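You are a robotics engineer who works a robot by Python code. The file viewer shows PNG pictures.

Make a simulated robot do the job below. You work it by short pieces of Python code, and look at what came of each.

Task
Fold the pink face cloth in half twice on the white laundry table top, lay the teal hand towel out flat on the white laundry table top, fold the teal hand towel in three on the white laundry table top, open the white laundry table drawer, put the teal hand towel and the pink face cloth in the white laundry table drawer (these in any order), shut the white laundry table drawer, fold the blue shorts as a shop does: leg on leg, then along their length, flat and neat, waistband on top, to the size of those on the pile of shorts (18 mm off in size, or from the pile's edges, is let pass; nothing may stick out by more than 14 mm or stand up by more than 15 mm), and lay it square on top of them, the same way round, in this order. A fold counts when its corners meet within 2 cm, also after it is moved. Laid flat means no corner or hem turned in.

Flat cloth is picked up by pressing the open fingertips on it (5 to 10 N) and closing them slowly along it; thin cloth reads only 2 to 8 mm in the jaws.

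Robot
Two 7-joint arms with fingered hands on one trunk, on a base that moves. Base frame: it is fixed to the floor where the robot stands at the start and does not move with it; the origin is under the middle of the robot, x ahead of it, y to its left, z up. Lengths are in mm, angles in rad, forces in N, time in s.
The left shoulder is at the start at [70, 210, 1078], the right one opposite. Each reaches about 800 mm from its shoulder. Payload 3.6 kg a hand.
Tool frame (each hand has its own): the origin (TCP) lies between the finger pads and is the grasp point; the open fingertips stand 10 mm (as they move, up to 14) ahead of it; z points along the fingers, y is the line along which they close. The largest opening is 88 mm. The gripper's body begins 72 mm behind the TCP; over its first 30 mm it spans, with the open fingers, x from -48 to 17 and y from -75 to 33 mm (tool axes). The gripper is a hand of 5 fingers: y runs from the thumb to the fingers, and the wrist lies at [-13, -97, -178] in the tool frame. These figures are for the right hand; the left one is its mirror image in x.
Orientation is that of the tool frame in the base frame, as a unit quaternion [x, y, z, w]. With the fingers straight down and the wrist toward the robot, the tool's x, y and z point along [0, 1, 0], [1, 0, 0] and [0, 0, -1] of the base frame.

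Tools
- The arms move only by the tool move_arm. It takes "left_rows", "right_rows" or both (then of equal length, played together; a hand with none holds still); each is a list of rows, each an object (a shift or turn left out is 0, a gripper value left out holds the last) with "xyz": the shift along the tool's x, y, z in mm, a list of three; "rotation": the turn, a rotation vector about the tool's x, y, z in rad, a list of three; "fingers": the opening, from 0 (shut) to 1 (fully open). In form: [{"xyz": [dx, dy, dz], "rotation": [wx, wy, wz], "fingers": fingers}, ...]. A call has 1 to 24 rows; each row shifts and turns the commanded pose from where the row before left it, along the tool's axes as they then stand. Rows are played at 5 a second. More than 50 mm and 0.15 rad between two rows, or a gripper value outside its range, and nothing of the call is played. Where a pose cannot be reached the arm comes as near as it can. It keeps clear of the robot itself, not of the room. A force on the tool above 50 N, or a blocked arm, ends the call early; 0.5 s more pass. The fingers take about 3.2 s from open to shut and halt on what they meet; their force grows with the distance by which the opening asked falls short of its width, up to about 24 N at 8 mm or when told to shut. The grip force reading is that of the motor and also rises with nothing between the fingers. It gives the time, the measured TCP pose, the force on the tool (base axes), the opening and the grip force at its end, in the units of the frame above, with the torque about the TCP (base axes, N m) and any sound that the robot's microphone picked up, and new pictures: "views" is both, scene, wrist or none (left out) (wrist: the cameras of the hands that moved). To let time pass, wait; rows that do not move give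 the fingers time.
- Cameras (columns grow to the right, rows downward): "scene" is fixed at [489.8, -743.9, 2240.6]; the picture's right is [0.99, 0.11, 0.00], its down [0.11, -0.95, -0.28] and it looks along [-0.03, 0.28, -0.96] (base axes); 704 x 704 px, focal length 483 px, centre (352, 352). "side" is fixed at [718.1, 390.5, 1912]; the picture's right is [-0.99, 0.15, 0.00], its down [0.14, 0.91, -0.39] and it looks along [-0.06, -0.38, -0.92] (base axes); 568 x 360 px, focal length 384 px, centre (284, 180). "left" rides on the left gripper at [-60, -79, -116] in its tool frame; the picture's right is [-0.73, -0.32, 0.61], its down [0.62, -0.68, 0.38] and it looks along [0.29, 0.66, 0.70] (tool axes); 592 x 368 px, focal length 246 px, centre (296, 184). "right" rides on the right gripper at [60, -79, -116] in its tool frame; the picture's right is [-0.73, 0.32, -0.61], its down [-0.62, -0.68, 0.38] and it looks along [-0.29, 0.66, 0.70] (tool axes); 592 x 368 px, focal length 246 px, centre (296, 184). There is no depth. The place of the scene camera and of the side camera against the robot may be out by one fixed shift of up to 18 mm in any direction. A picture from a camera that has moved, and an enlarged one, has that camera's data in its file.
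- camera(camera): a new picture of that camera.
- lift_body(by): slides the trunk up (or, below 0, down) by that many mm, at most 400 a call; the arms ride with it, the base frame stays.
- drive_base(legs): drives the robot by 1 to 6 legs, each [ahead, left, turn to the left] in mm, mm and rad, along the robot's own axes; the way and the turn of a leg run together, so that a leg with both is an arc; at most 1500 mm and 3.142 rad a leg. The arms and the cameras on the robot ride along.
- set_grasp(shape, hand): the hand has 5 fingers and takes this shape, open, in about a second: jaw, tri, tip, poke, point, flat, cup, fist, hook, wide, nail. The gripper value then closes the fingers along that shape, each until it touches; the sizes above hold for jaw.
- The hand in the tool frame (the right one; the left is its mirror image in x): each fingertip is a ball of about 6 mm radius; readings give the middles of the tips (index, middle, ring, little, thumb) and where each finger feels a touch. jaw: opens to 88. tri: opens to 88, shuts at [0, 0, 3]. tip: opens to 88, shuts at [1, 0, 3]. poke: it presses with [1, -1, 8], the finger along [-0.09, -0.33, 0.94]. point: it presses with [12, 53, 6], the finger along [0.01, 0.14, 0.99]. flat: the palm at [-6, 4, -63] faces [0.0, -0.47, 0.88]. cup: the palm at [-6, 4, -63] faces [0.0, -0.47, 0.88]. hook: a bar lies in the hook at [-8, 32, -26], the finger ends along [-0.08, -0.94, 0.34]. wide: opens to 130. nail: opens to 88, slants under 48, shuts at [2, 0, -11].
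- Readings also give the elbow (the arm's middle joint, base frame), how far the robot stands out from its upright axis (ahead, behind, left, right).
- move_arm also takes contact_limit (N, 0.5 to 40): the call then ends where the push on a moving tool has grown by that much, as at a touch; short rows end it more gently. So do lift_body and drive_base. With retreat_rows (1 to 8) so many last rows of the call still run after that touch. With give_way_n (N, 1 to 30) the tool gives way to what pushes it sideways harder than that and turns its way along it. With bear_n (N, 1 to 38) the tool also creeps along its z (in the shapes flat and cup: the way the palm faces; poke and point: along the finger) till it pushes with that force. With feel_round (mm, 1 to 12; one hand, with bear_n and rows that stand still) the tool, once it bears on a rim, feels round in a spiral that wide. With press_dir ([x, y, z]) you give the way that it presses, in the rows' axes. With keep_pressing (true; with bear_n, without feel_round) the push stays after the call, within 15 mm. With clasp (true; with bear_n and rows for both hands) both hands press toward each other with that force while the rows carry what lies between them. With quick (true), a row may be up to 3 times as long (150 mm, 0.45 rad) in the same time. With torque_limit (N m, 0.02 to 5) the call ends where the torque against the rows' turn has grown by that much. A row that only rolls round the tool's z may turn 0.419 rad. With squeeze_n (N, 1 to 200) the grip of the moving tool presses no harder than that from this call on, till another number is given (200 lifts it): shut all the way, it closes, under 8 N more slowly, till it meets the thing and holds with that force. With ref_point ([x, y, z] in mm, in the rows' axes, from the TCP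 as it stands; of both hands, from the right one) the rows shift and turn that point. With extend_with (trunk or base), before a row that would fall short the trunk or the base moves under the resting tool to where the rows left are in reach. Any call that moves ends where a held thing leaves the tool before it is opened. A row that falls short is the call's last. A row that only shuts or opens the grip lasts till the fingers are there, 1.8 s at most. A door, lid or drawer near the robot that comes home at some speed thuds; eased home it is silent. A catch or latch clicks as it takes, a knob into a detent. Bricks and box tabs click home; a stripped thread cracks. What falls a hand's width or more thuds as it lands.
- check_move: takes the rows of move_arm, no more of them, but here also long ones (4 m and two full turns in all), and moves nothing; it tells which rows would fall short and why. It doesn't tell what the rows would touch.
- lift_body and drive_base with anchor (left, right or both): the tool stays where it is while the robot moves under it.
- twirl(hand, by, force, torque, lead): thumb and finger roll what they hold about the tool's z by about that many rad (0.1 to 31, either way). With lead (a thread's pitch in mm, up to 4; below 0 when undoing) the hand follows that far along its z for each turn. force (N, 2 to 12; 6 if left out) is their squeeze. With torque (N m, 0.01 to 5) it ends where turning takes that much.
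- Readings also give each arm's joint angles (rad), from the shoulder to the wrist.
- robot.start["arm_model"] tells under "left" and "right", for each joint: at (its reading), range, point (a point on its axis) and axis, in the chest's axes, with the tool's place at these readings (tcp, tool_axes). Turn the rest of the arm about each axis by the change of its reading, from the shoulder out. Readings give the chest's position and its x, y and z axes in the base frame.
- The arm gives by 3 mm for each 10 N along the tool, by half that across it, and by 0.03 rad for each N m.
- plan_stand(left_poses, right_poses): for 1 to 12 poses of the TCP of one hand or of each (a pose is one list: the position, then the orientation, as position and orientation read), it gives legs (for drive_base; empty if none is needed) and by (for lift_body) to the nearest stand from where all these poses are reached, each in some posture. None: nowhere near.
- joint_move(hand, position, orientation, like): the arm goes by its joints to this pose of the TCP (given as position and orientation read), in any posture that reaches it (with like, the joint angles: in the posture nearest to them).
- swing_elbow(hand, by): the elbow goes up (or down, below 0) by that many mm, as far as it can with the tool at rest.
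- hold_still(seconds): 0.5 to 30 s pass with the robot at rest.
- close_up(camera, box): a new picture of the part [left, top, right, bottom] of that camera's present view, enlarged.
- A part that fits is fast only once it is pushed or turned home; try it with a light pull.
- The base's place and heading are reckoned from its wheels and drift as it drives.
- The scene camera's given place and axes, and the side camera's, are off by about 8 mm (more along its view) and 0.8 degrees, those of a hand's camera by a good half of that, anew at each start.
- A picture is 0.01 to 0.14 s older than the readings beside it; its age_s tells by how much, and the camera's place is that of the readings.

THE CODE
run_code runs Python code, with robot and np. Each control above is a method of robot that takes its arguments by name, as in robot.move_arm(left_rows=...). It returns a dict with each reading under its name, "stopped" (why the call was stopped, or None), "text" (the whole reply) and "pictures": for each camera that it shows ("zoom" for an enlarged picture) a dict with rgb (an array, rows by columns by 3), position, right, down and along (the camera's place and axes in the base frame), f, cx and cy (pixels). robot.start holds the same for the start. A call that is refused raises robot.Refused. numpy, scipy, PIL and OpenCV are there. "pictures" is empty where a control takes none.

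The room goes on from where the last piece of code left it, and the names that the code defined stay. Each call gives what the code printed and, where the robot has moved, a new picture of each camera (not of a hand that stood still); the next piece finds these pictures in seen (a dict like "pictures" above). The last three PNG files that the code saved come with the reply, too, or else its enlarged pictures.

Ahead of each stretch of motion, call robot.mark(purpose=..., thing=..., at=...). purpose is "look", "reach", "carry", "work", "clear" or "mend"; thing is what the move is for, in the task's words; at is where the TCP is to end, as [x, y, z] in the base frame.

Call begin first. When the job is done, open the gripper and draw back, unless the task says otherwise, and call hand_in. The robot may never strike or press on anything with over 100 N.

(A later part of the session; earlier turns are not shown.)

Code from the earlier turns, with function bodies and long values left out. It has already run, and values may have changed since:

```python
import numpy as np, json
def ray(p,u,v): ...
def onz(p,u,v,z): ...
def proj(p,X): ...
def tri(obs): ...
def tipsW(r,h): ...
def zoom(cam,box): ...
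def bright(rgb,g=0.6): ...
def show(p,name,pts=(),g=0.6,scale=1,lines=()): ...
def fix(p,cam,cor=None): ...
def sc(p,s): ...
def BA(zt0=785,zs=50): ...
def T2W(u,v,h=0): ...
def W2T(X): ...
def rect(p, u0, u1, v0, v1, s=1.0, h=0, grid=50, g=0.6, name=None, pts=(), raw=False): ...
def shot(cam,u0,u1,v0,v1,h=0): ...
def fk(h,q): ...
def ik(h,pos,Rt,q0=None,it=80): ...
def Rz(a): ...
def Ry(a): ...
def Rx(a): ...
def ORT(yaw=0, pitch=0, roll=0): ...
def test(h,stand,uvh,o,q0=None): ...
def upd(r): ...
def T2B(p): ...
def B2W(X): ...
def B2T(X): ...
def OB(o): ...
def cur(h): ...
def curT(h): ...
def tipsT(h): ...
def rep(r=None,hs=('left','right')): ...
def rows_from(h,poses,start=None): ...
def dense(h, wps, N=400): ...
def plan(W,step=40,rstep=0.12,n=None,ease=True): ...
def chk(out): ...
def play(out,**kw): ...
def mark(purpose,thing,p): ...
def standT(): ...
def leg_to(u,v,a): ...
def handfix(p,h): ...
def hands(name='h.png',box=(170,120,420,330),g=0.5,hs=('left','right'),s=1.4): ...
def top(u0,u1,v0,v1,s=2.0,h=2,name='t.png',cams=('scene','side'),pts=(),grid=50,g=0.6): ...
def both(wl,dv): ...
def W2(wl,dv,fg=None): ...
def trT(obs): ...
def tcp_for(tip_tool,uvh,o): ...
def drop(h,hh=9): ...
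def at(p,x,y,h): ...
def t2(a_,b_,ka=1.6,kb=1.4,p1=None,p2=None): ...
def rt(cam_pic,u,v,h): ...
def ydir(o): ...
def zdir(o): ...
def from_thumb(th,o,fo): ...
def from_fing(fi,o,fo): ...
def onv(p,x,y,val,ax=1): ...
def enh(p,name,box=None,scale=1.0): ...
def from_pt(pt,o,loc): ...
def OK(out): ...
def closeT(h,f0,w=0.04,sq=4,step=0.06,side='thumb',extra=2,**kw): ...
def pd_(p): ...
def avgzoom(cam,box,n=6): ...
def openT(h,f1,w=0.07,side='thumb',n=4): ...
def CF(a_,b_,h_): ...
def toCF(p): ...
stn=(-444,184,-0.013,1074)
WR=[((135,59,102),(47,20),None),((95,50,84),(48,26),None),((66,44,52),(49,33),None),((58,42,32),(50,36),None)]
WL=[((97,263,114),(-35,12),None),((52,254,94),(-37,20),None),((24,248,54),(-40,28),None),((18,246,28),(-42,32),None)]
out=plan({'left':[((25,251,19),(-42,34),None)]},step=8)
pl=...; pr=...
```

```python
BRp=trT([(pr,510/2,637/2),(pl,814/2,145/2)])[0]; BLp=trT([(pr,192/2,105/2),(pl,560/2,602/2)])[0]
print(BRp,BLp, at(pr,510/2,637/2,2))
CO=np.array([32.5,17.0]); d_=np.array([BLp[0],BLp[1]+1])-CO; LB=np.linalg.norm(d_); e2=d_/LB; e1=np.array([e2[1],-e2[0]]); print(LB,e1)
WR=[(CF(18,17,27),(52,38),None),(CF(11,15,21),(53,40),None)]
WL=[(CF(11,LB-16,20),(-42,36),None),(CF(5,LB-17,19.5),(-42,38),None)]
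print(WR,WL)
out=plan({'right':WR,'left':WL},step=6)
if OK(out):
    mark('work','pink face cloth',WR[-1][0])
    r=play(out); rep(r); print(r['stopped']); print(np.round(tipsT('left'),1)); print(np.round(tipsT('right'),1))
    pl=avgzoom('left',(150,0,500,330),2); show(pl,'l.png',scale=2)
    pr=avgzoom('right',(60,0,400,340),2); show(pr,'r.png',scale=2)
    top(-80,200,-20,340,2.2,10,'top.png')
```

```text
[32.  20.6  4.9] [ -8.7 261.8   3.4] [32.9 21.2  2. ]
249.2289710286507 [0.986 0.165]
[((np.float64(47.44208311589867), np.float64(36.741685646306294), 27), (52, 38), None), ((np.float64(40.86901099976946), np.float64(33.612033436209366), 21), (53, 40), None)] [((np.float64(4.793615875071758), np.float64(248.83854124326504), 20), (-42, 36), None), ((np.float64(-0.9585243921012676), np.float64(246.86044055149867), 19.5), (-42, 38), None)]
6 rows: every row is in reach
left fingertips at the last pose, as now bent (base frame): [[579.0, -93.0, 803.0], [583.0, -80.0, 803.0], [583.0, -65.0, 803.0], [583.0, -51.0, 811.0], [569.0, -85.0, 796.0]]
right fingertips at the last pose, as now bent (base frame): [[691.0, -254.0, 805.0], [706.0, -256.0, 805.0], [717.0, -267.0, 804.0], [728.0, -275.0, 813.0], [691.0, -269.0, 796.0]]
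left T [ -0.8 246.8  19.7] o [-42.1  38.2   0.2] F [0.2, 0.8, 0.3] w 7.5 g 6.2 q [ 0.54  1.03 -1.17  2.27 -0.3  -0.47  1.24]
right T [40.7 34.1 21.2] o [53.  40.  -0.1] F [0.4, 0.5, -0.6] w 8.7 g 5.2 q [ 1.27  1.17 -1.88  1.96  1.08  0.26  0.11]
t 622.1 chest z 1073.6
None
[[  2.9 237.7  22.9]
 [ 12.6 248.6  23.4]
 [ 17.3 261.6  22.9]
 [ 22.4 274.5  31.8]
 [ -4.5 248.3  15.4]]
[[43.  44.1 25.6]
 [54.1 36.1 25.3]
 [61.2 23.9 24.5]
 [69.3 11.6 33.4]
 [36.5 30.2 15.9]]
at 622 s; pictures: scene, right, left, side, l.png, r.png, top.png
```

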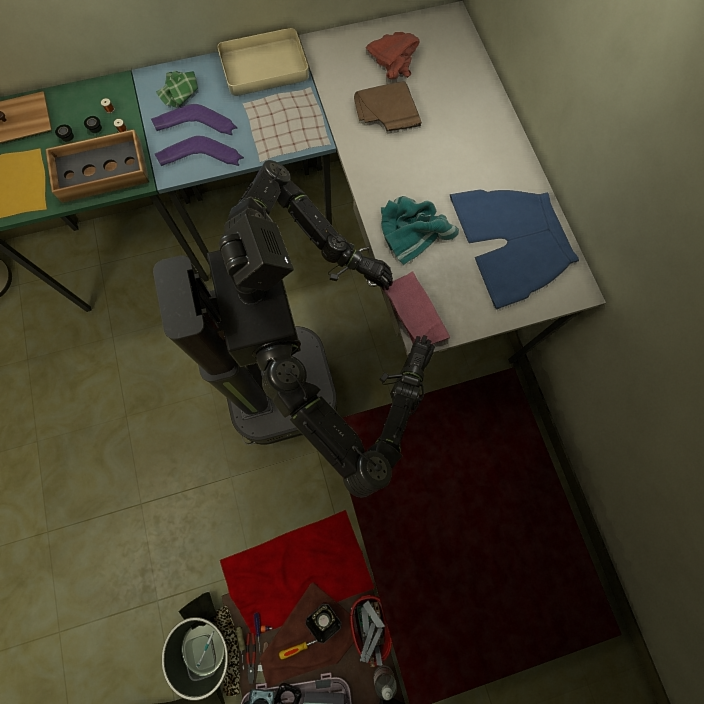

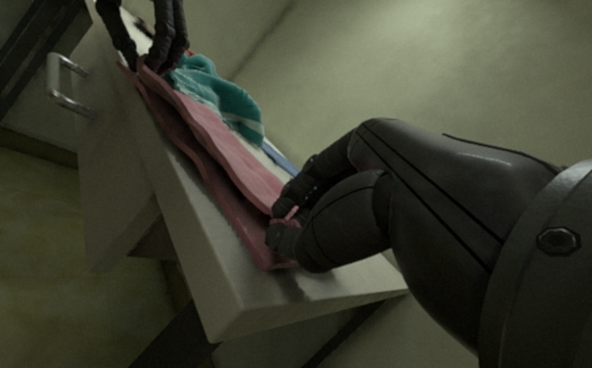

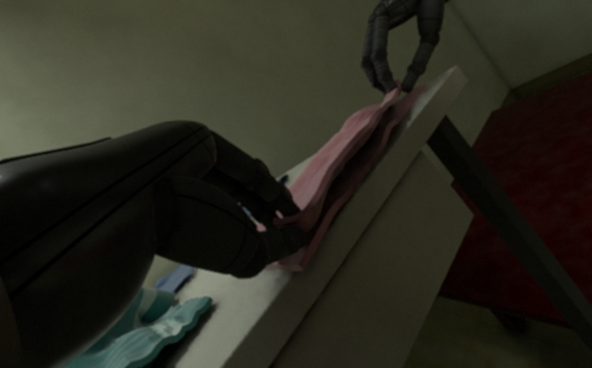

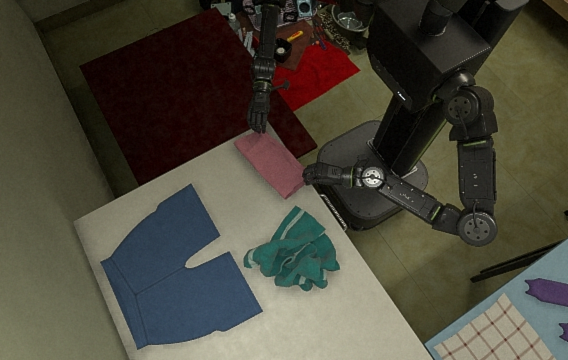

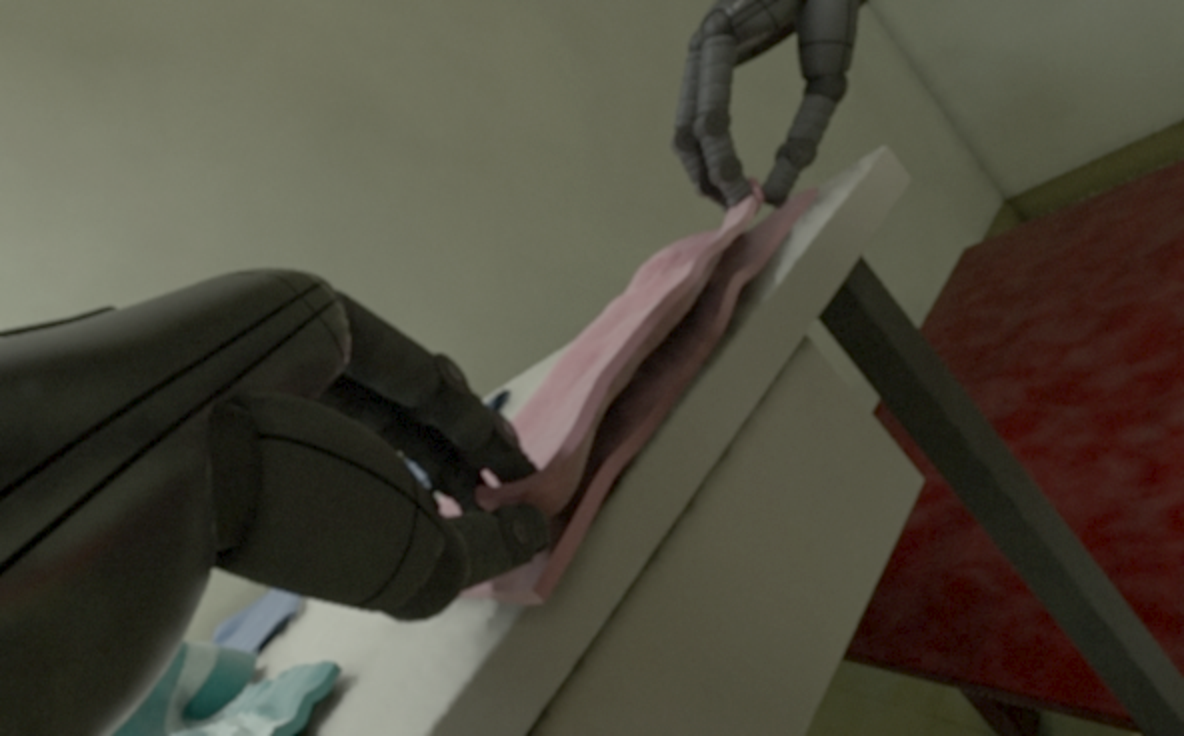

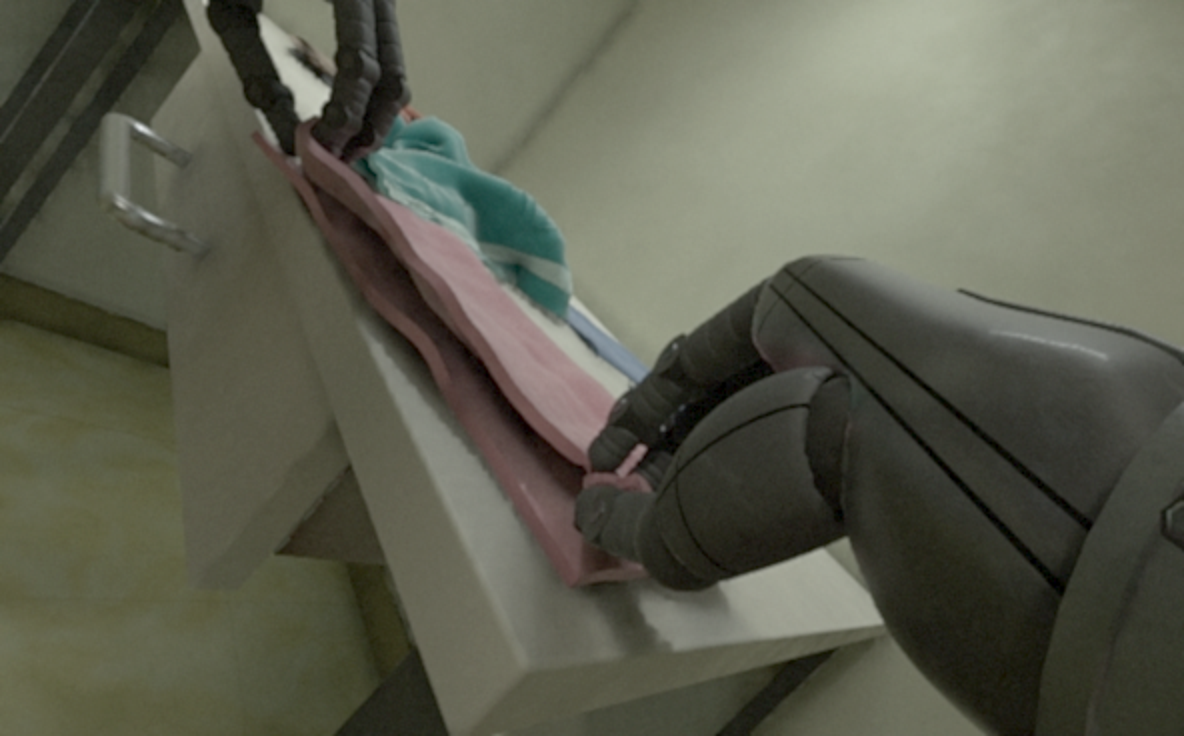

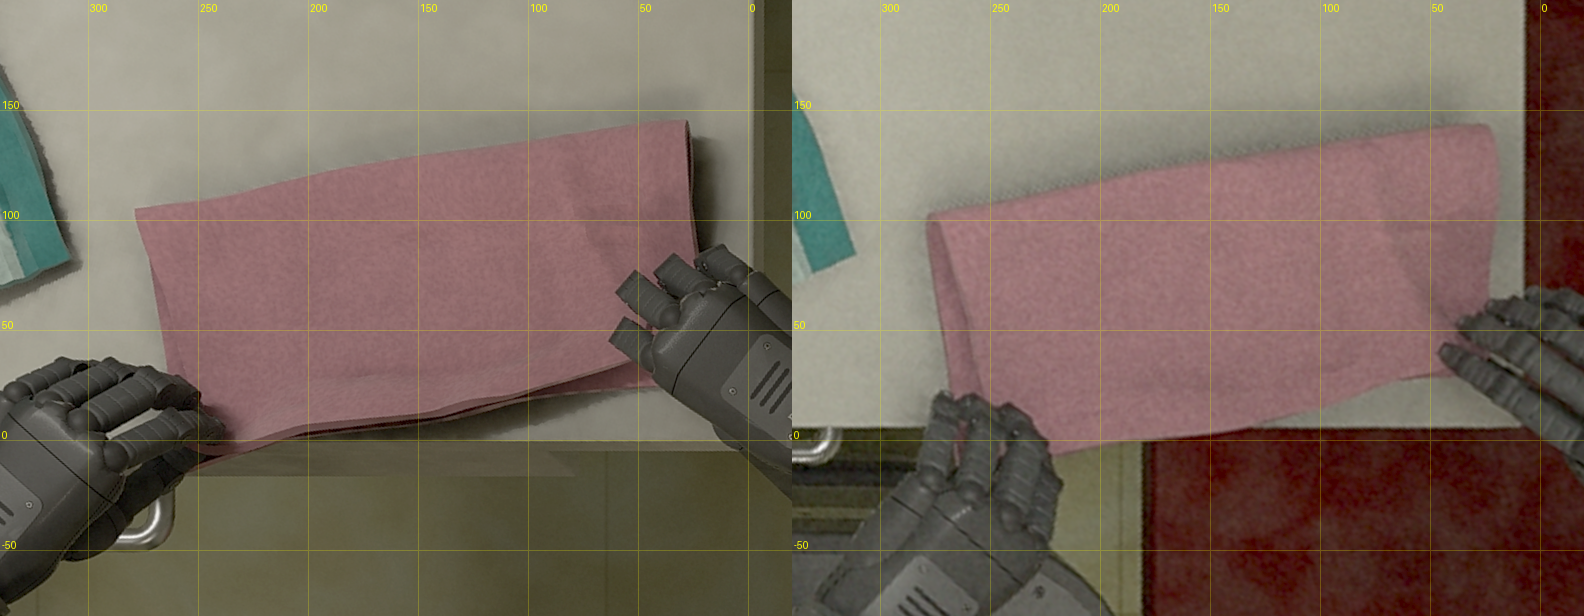

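```python
BRp=trT([(pr,572/2,588/2),(pl,817/2,190/2)]); BLp=trT([(pr,252/2,135/2),(pl,542/2,604/2)])
print(BRp,BLp, at(pr,572/2,588/2,2))
print('TLtip',trT([(pr,316/2,120/2),(pl,478/2,493/2)]))
print('knot',trT([(pr,610/2,477/2),(pl,755/2,185/2)]))
pl=avgzoom('left',(340,60,440,140),4); show(pl,'l.png',scale=2)
pr=avgzoom('right',(150,30,230,110),4); show(pr,'r.png',scale=2)
```

```text
(array([31.1, 18.9,  1.8]), [0.8, 0.8]) (array([-13.2, 260.2,   4.9]), [0.6, 0.6]) [28.9 17.9  2. ]
TLtip (array([ -1.2, 249.8,  29.5]), [1.7, 1.7])
knot (array([40.6, 38.7, 23.7]), [1.0, 1.0])
at 622 s; pictures: l.png, r.png
```

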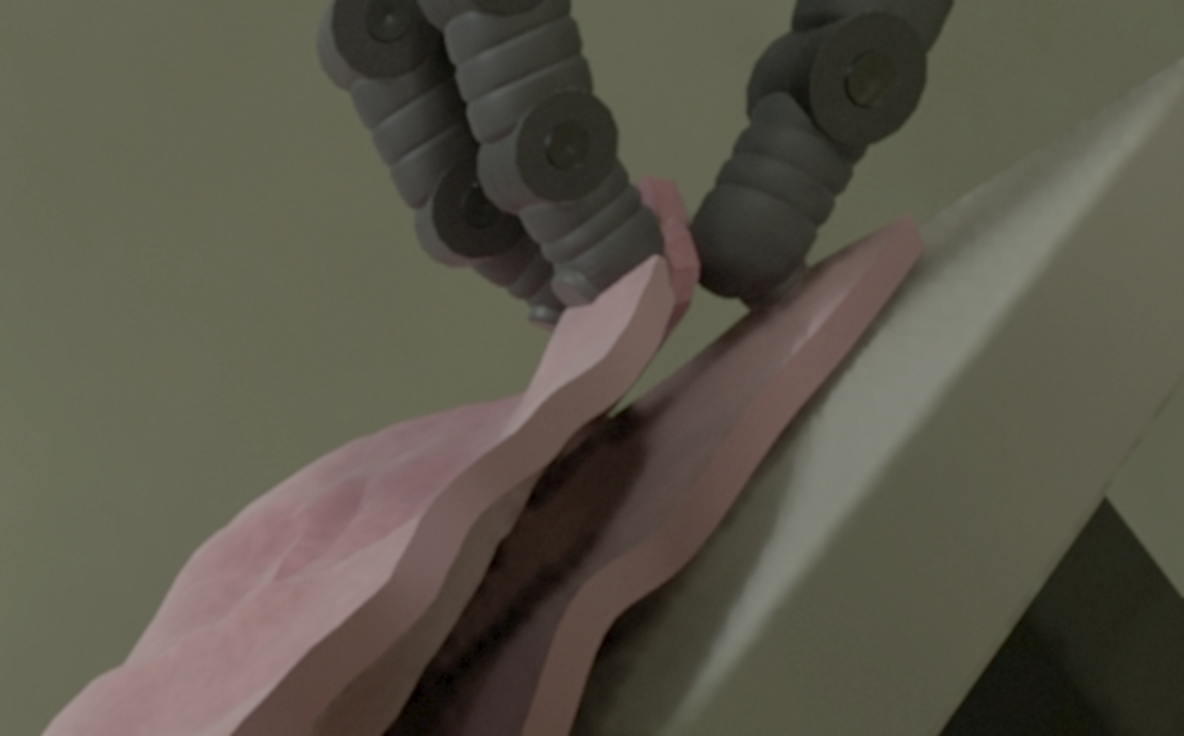

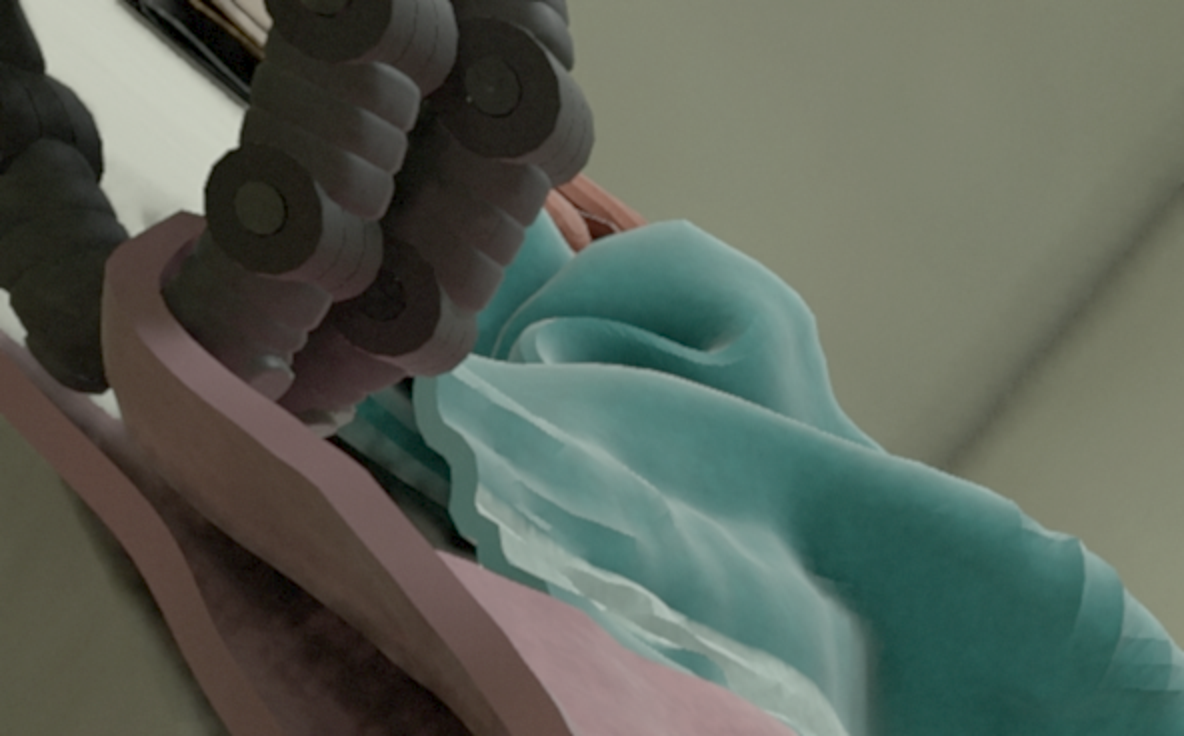

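```python
mark('clear','pink face cloth',(-30,275,30))
oL=(-42,38); oR=(53,40)
thL=np.array([-9.5,247.5,15.0]); thR=np.array([35.5,29.5,15.0])
pL,_=curT('left'); pR,_=curT('right')
r=play(plan({'left':[(pL+[-5,-0.8,-0.5],oL,None)],'right':[(pR+[-1,-0.7,-1],oR,None)]},step=4,ease=False))
rows=[]; fp=0.04
for ff in (0.12,0.2,0.28,0.3,0.3):
    d=44*(ff-fp); fp=ff; rows.append({'xyz':[0,d,0],'fingers':ff})
r=upd(robot.move_arm(left_rows=rows,right_rows=rows)); rep(r); print(r['stopped'])
pL,_=curT('left'); pR,_=curT('right')
hl=np.array([np.cos(np.radians(-42)),np.sin(np.radians(-42)),0]); hr=np.array([np.cos(np.radians(53)),np.sin(np.radians(53)),0])
out=plan({'left':[(pL-hl*14+[0,0,1],oL,None),(pL-hl*36+[0,0,3],(-42,42),None)],'right':[(pR-hr*14+[0,0,1],oR,None),(pR-hr*36+[0,0,14],oR,None)]},step=7)
if OK(out):
    r=play(out); rep(r); print(r['stopped'])
    pl=avgzoom('left',(150,0,500,330),2); show(pl,'l.png',scale=2)
    pr=avgzoom('right',(60,0,400,340),2); show(pr,'r.png',scale=2)
    top(-80,200,-20,340,2.2,10,'top.png')
```

```text
left T [  0.4 240.1  25.9] o [-41.9  37.9  -0.2] F [0.2, 1.0, 0.5] w 27.3 g 0.1 q [ 0.58  1.01 -1.2   2.28 -0.25 -0.51  1.21]
right T [45.  39.8 27.4] o [52.8 40.  -0. ] F [0.5, 0.1, -0.9] w 25.8 g 0.1 q [ 1.27  1.16 -1.86  1.97  1.1   0.24  0.1 ]
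t 624.4 chest z 1073.6
None
8 rows: every row is in reach
left fingertips at the last pose, as now bent (base frame): [[556.0, -89.0, 819.0], [561.0, -75.0, 820.0], [564.0, -62.0, 822.0], [563.0, -48.0, 830.0], [529.0, -74.0, 794.0]]
right fingertips at the last pose, as now bent (base frame): [[685.0, -274.0, 830.0], [700.0, -279.0, 831.0], [712.0, -283.0, 834.0], [723.0, -292.0, 842.0], [683.0, -306.0, 807.0]]
left T [-26.1 264.1  28.6] o [-42.2  41.9  -0.2] F [0.8, 0.6, 0.1] w 27.6 g 0.0 q [ 0.32  1.11 -1.02  2.34 -0.52 -0.4   1.39]
right T [22.8 11.4 41.4] o [53.2 40.4  0.3] F [0.1, -0.5, -1.3] w 25.8 g 0.1 q [ 1.4   1.27 -2.    2.03  0.91  0.29  0.3 ]
t 626.6 chest z 1073.6
None
at 627 s; pictures: scene, right, left, side, l.png, r.png, top.png
```

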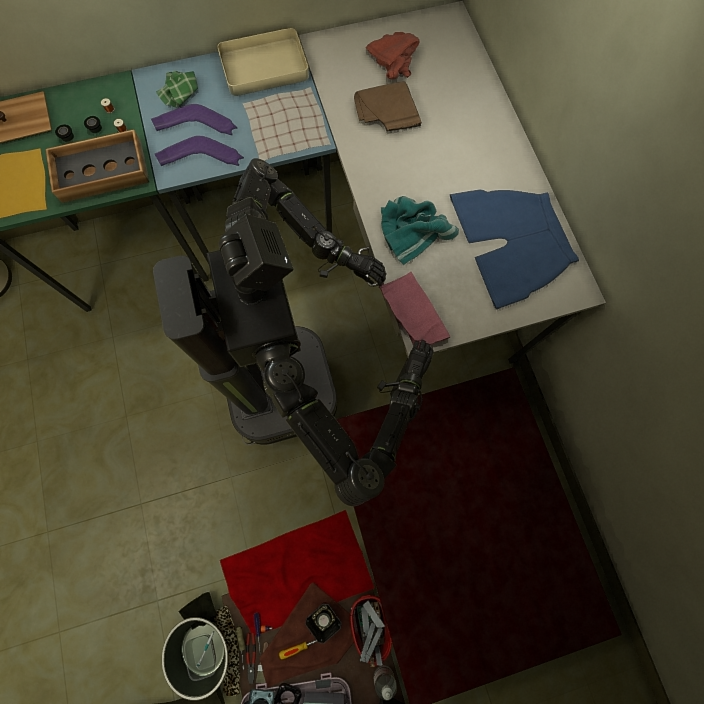

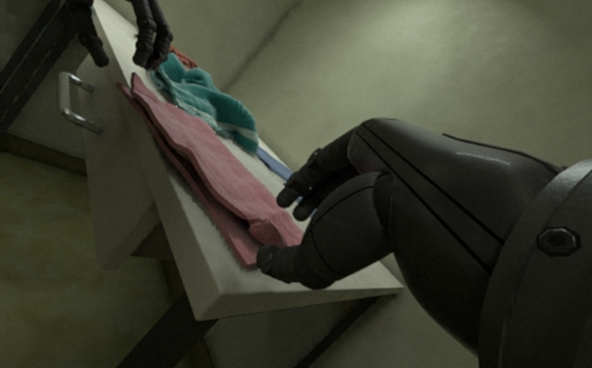

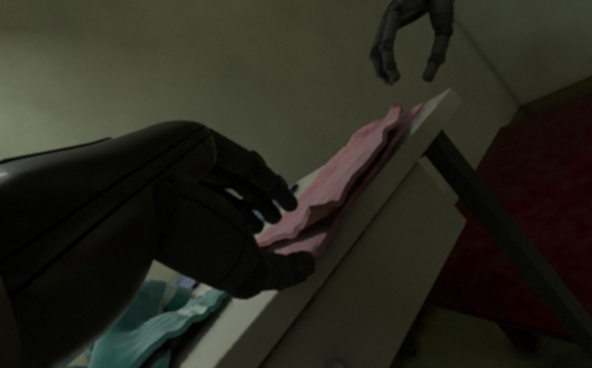

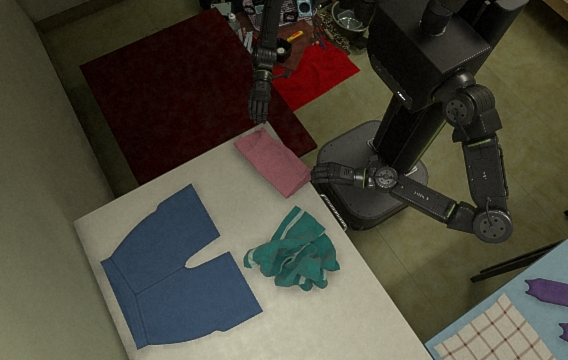

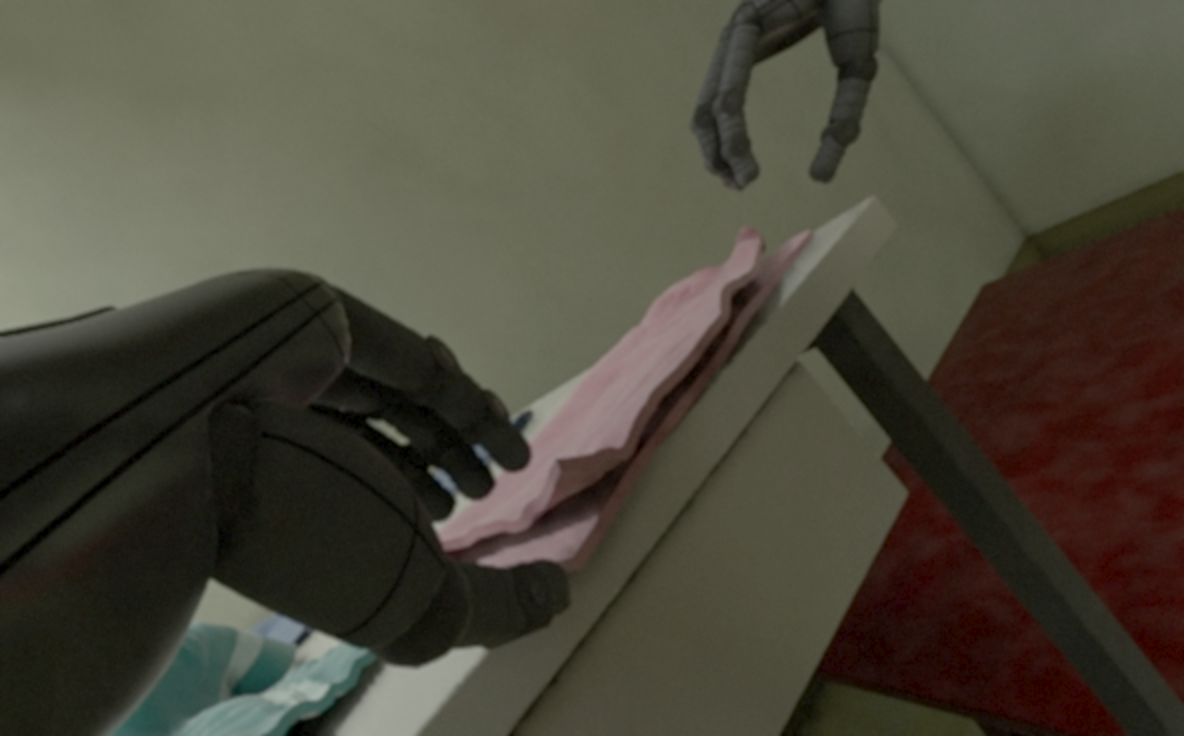

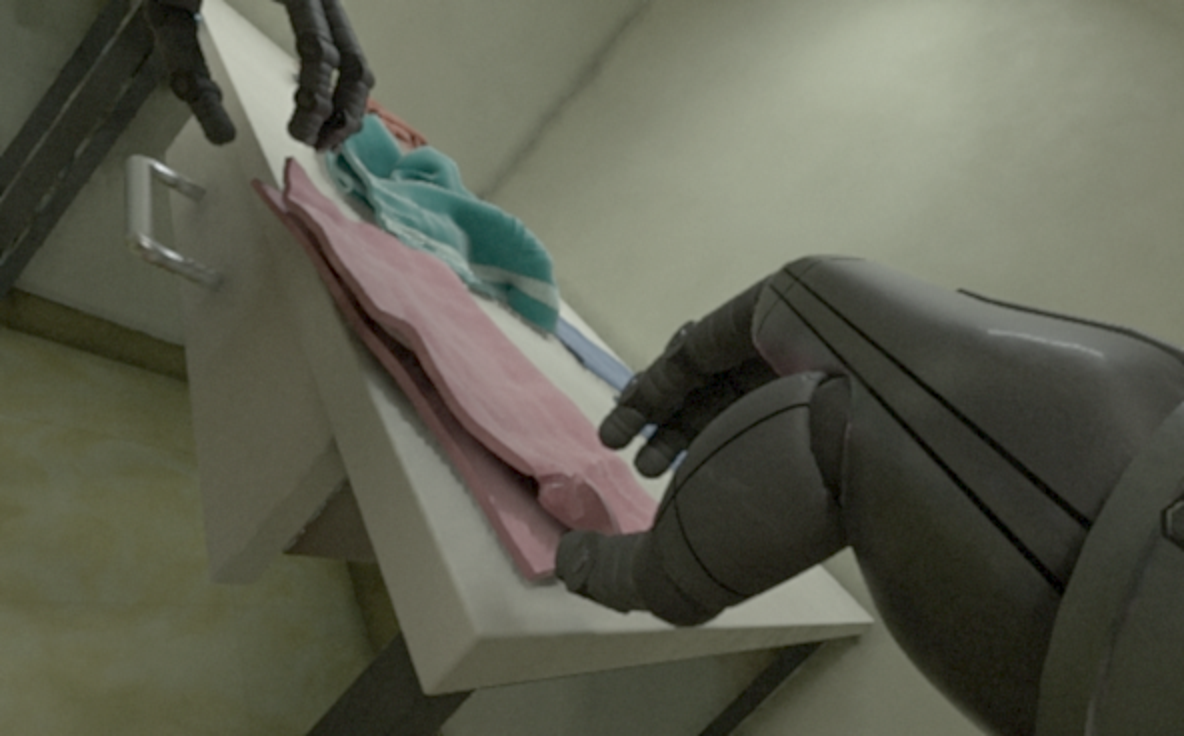

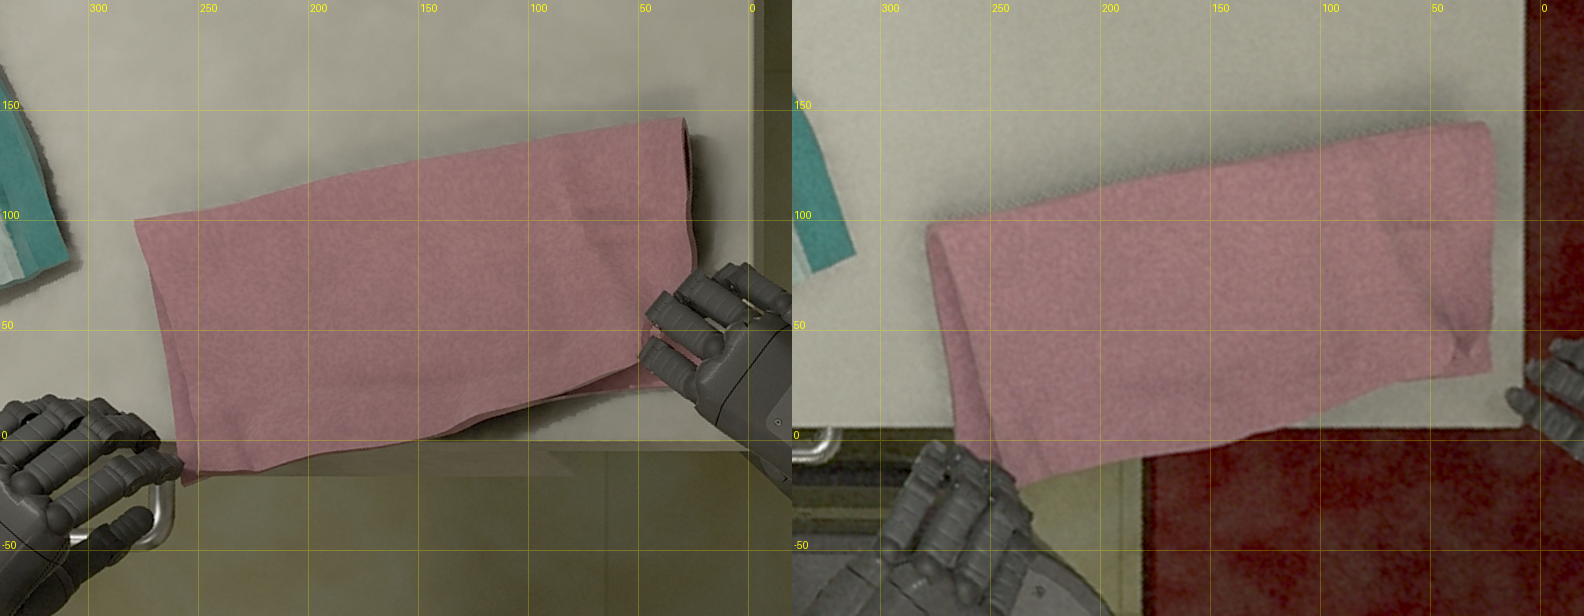

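```python
print('TL',trT([(pr,290/2,157/2),(pl,558/2,461/2)]))
print('BL',trT([(pr,252/2,182/2),(pl,578/2,570/2)]))
print('BR',trT([(pr,532/2,582/2),(pl,812/2,232/2)]))
pr=avgzoom('right',(225,200,305,280),4); show(pr,'r.png',scale=2)
pl=avgzoom('left',(370,85,440,145),4); show(pl,'l.png',scale=2)
pd=shot('side',10,80,0,80,10); show(pd,'d.png',scale=2)
```

```text
TL (array([-16.8, 241.1,  27.7]), [0.9, 0.9])
BL (array([-18. , 258.9,   3.3]), [0.6, 0.6])
BR (array([31.7, 17. ,  2.3]), [1.3, 1.3])
at 627 s; pictures: r.png, l.png, d.png
```

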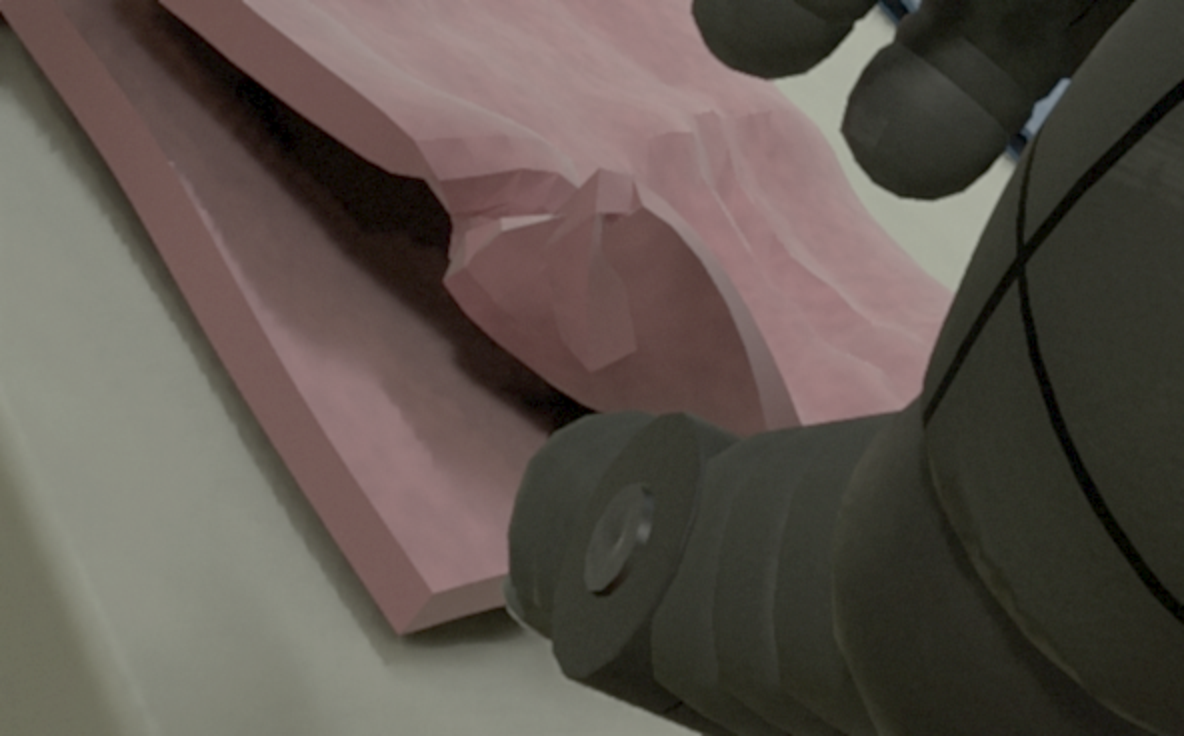

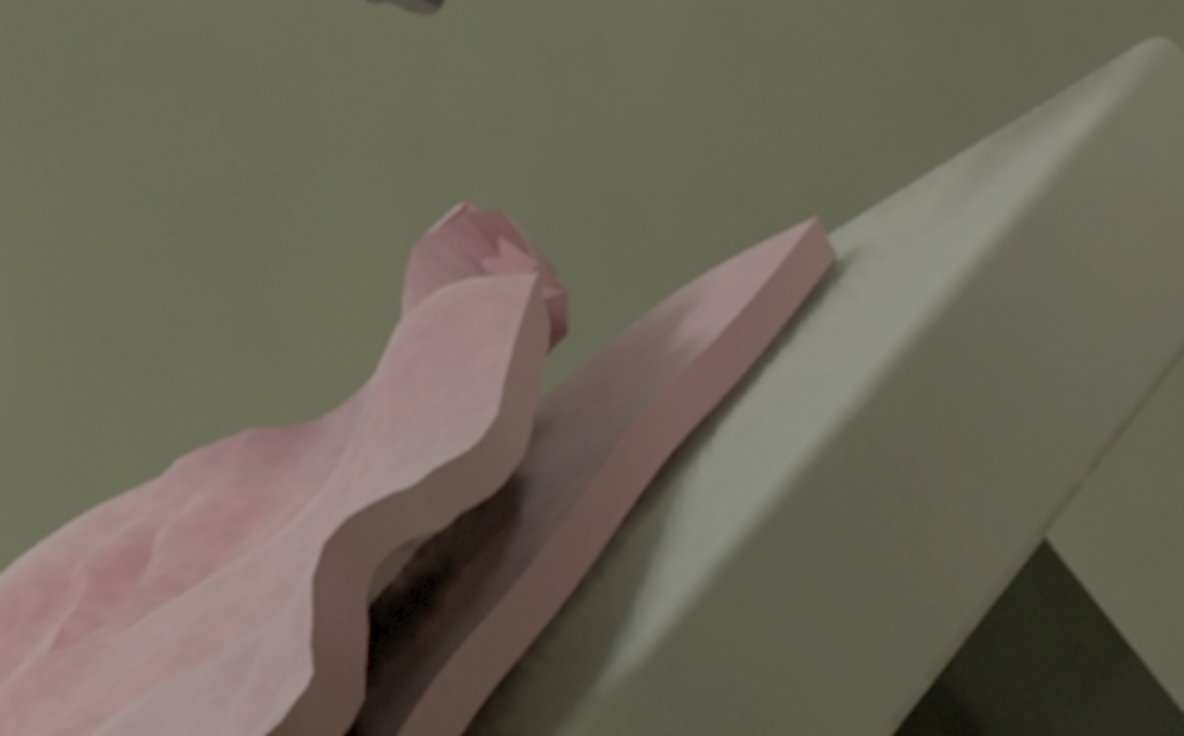

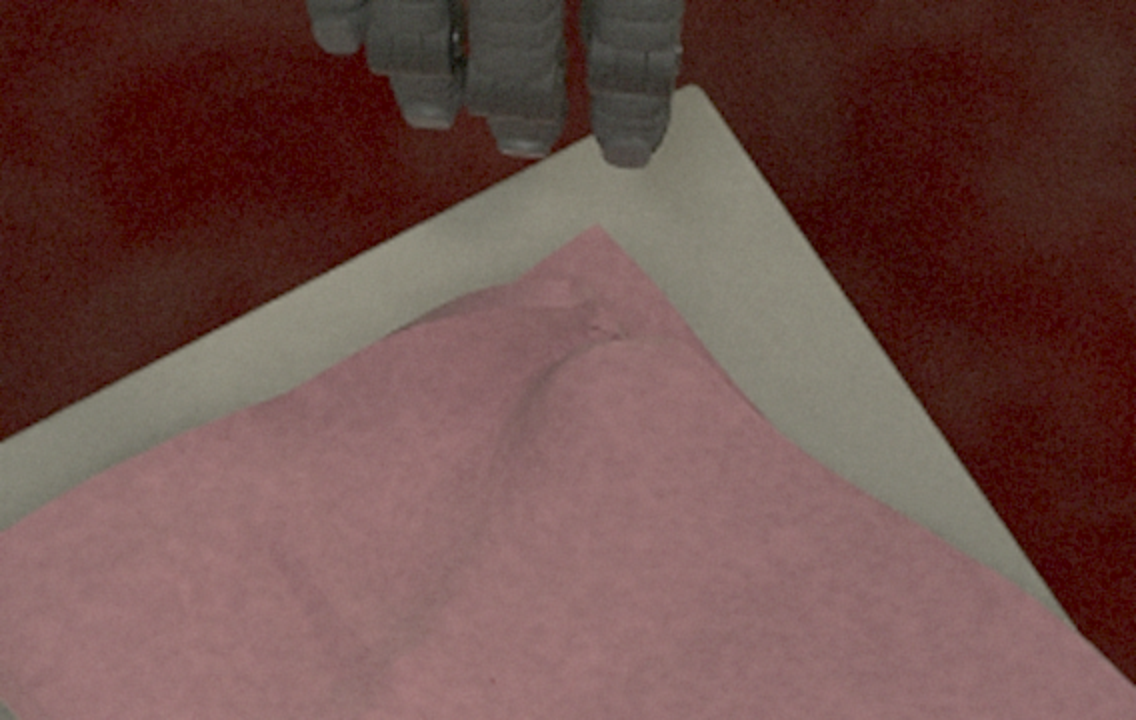

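```python
print('apex',trT([(pr,600/2,172/2),(pl,465/2,203/2),(pd,552/2,278/2)]))
print('apex',trT([(pr,600/2,172/2),(pl,465/2,203/2)]))
print('tab',trT([(pr,598/2,370/2),(pl,567/2,333/2)]))
print('BR',trT([(pr,432/2,593/2),(pl,816/2,217/2),(pd,598/2,226/2)]))
ps=shot('scene',60,170,0,300,10); pd=shot('side',-40,170,200,320,10); show(pd,'d.png',scale=2); show(ps,'s.png',scale=1.4)
for p_,o_ in [((-8,248,15),(-50,50)),((-8,248,15),(-70,50)),((0,200,95),(-80,20)),((15,135,125),(-85,5)),((30,60,80),(-85,0)),((36,25,35),(-85,0)),((36,25,35),(-100,0)),((36,25,35),(-70,0)),((36,25,35),(-85,-15)),((36,25,35),(-100,-15))]:
    print(test('left',stn,p_,o_))
for p_,o_ in [((95,265,15),(80,0)),((95,265,15),(65,0)),((95,265,15),(100,0)),((110,160,120),(85,10)),((135,40,35),(90,30)),((135,40,35),(75,30))]:
    print(test('right',stn,p_,o_))
```

```text
apex (array([44.4, 38.1, 28.6]), [2.8, 0.3, 2.7])
apex (array([42.9, 40.2, 28.3]), [0.7, 0.7])
tab (array([49.9, 32.6, 13. ]), [1.9, 1.9])
BR (array([30.2, 18.3,  4.7]), [0.9, 0.8, 0.8])
l (-8, 248, 15) (-50, 50) err 0 0.00 margin 0.40 q [ 0.37  1.01 -1.06  2.11 -1.49 -0.2   2.3 ] elbow [-290.  639.  129.]
l (-8, 248, 15) (-70, 50) err 0 0.00 margin 0.61 q [ 0.71  1.03 -1.32  1.9   0.13  0.4   0.81] elbow [-247.  640.  162.]
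l (0, 200, 95) (-80, 20) err 0 0.00 margin 0.50 q [ 1.11  0.84 -1.23  2.02  1.64 -0.74 -0.41] elbow [-166.  601.  203.]
l (15, 135, 125) (-85, 5) err 0 0.00 margin 0.47 q [ 1.47  0.52 -1.45  1.8   1.67 -0.94 -0.25] elbow [-93. 517. 270.]
l (30, 60, 80) (-85, 0) err 0 0.00 margin 0.46 q [ 1.44  0.23 -1.52  1.53  1.58 -0.95 -0.22] elbow [-70. 431. 257.]
l (36, 25, 35) (-85, 0) err 0 0.00 margin 0.48 q [ 1.33  0.1  -1.51  1.36  1.49 -0.93 -0.27] elbow [-74. 392. 223.]
l (36, 25, 35) (-100, 0) err 0 0.00 margin 0.39 q [ 1.33  0.05 -1.49  1.21  1.72 -1.03 -0.69] elbow [-74. 375. 225.]
l (36, 25, 35) (-70, 0) err 0 0.00 margin 0.51 q [ 1.35  0.13 -1.55  1.48  1.24 -0.91  0.18] elbow [-73. 399. 227.]
l (36, 25, 35) (-85, -15) err 0 0.00 margin 0.33 q [ 1.48 -0.06 -1.66  1.18  1.62 -1.09 -0.25] elbow [-72. 340. 265.]
l (36, 25, 35) (-100, -15) err 0 0.00 margin 0.27 q [ 1.48 -0.1  -1.65  1.09  1.74 -1.14 -0.6 ] elbow [-74. 330. 264.]
r (95, 265, 15) (80, 0) err 0 0.00 margin 0.46 q [ 1.28  0.2  -1.44  1.25  1.55 -0.95 -0.47] elbow [-86. -66. 209.]
r (95, 265, 15) (65, 0) err 0 0.00 margin 0.52 q [ 1.28  0.24 -1.48  1.38  1.31 -0.89 -0.02] elbow [-87. -77. 210.]
r (95, 265, 15) (100, 0) err 0 0.00 margin 0.30 q [ 1.31  0.11 -1.45  1.01  1.83 -1.12 -1.  ] elbow [-81. -35. 218.]
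r (110, 160, 120) (85, 10) err 0 0.00 margin 0.35 q [ 1.37  0.52 -1.3   1.4   1.91 -1.06 -0.76] elbow [-106. -161.  246.]
r (135, 40, 35) (90, 30) err 0 0.00 margin 0.08 q [ 1.03  0.57 -0.97  0.95  2.21 -1.33 -1.52] elbow [-141. -177.  169.]
r (135, 40, 35) (75, 30) err 0 0.00 margin 0.33 q [ 0.8   0.65 -0.73  1.27  1.98 -1.08 -1.23] elbow [-182. -200.  133.]
at 627 s; pictures: d.png, s.png
```

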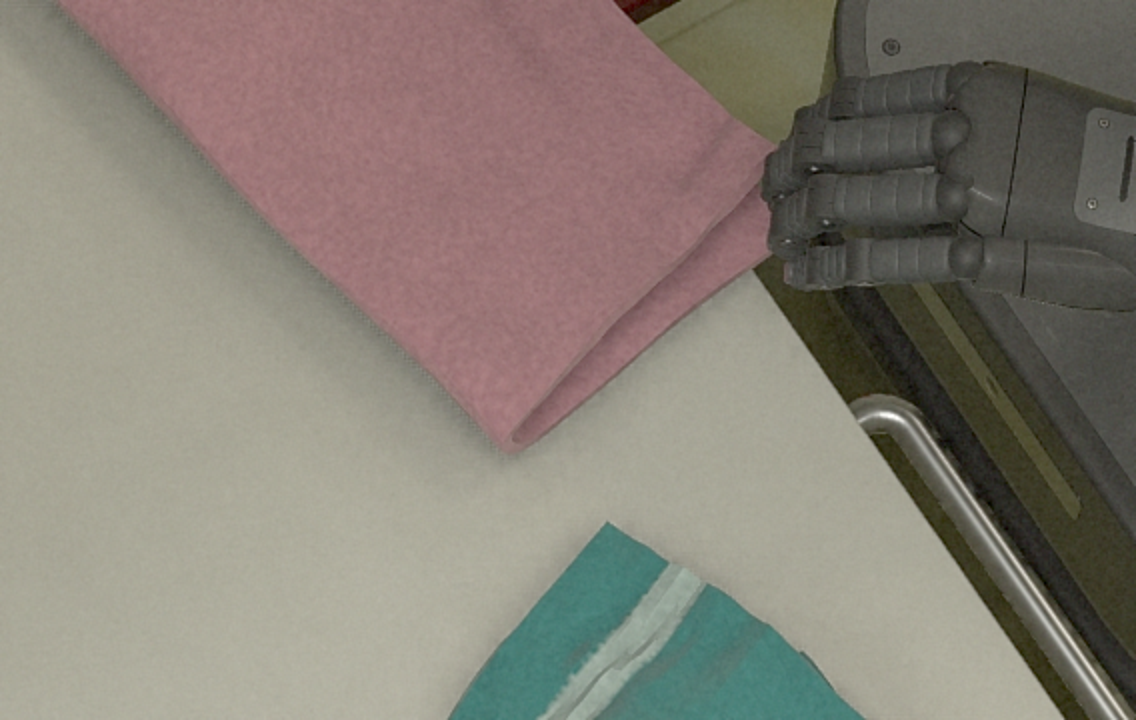

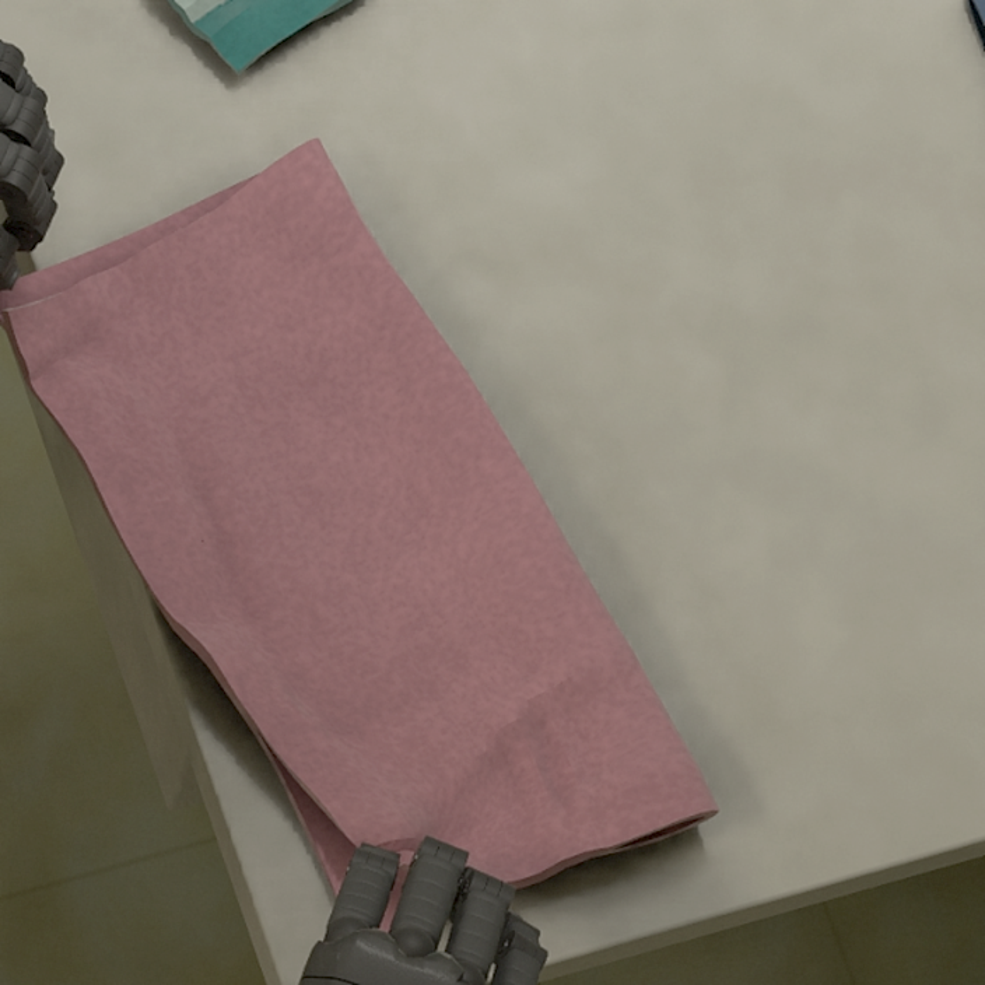

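```python
o=(24,20)
WR=[(from_thumb((20,26,24),(35,28),0.38),(35,28),0.38),(from_thumb((24,33,13),o,0.38),o,0.38)]
out=plan({'right':WR},step=12)
if OK(out):
    mark('mend','pink face cloth',from_thumb((24,33,10),o,0.1))
    r=play(out); 
    r=upd(robot.move_arm(right_rows=[{},{},{},{}],bear_n=3,press_dir=pd_(20))); rep(r,('right',)); print(np.round(tipsT('right'),1))
    pr=avgzoom('right',(200,150,340,290),3); show(pr,'r.png',scale=1.6)
    pl=avgzoom('left',(350,60,460,150),3); show(pl,'l.png',scale=1.6)
```

```text
8 rows: every row is in reach
right fingertips at the last pose, as now bent (base frame): [[703.0, -239.0, 806.0], [714.0, -250.0, 807.0], [723.0, -259.0, 810.0], [731.0, -270.0, 820.0], [681.0, -270.0, 794.0]]
right T [43.6 41.3 19.5] o [23.8 20.  -0.5] F [0.7, -1.5, 1.4] w 32.4 g 0.0 q [ 0.37  0.84 -0.68  2.23  0.38 -0.97  0.62]
t 630.4 chest z 1073.5
[[62.3 54.5 23.8]
 [68.7 41.1 25.2]
 [72.3 29.3 27.8]
 [76.6 16.4 37.2]
 [26.3 33.   9.7]]
at 630 s; pictures: scene, right, side, r.png, l.png
```

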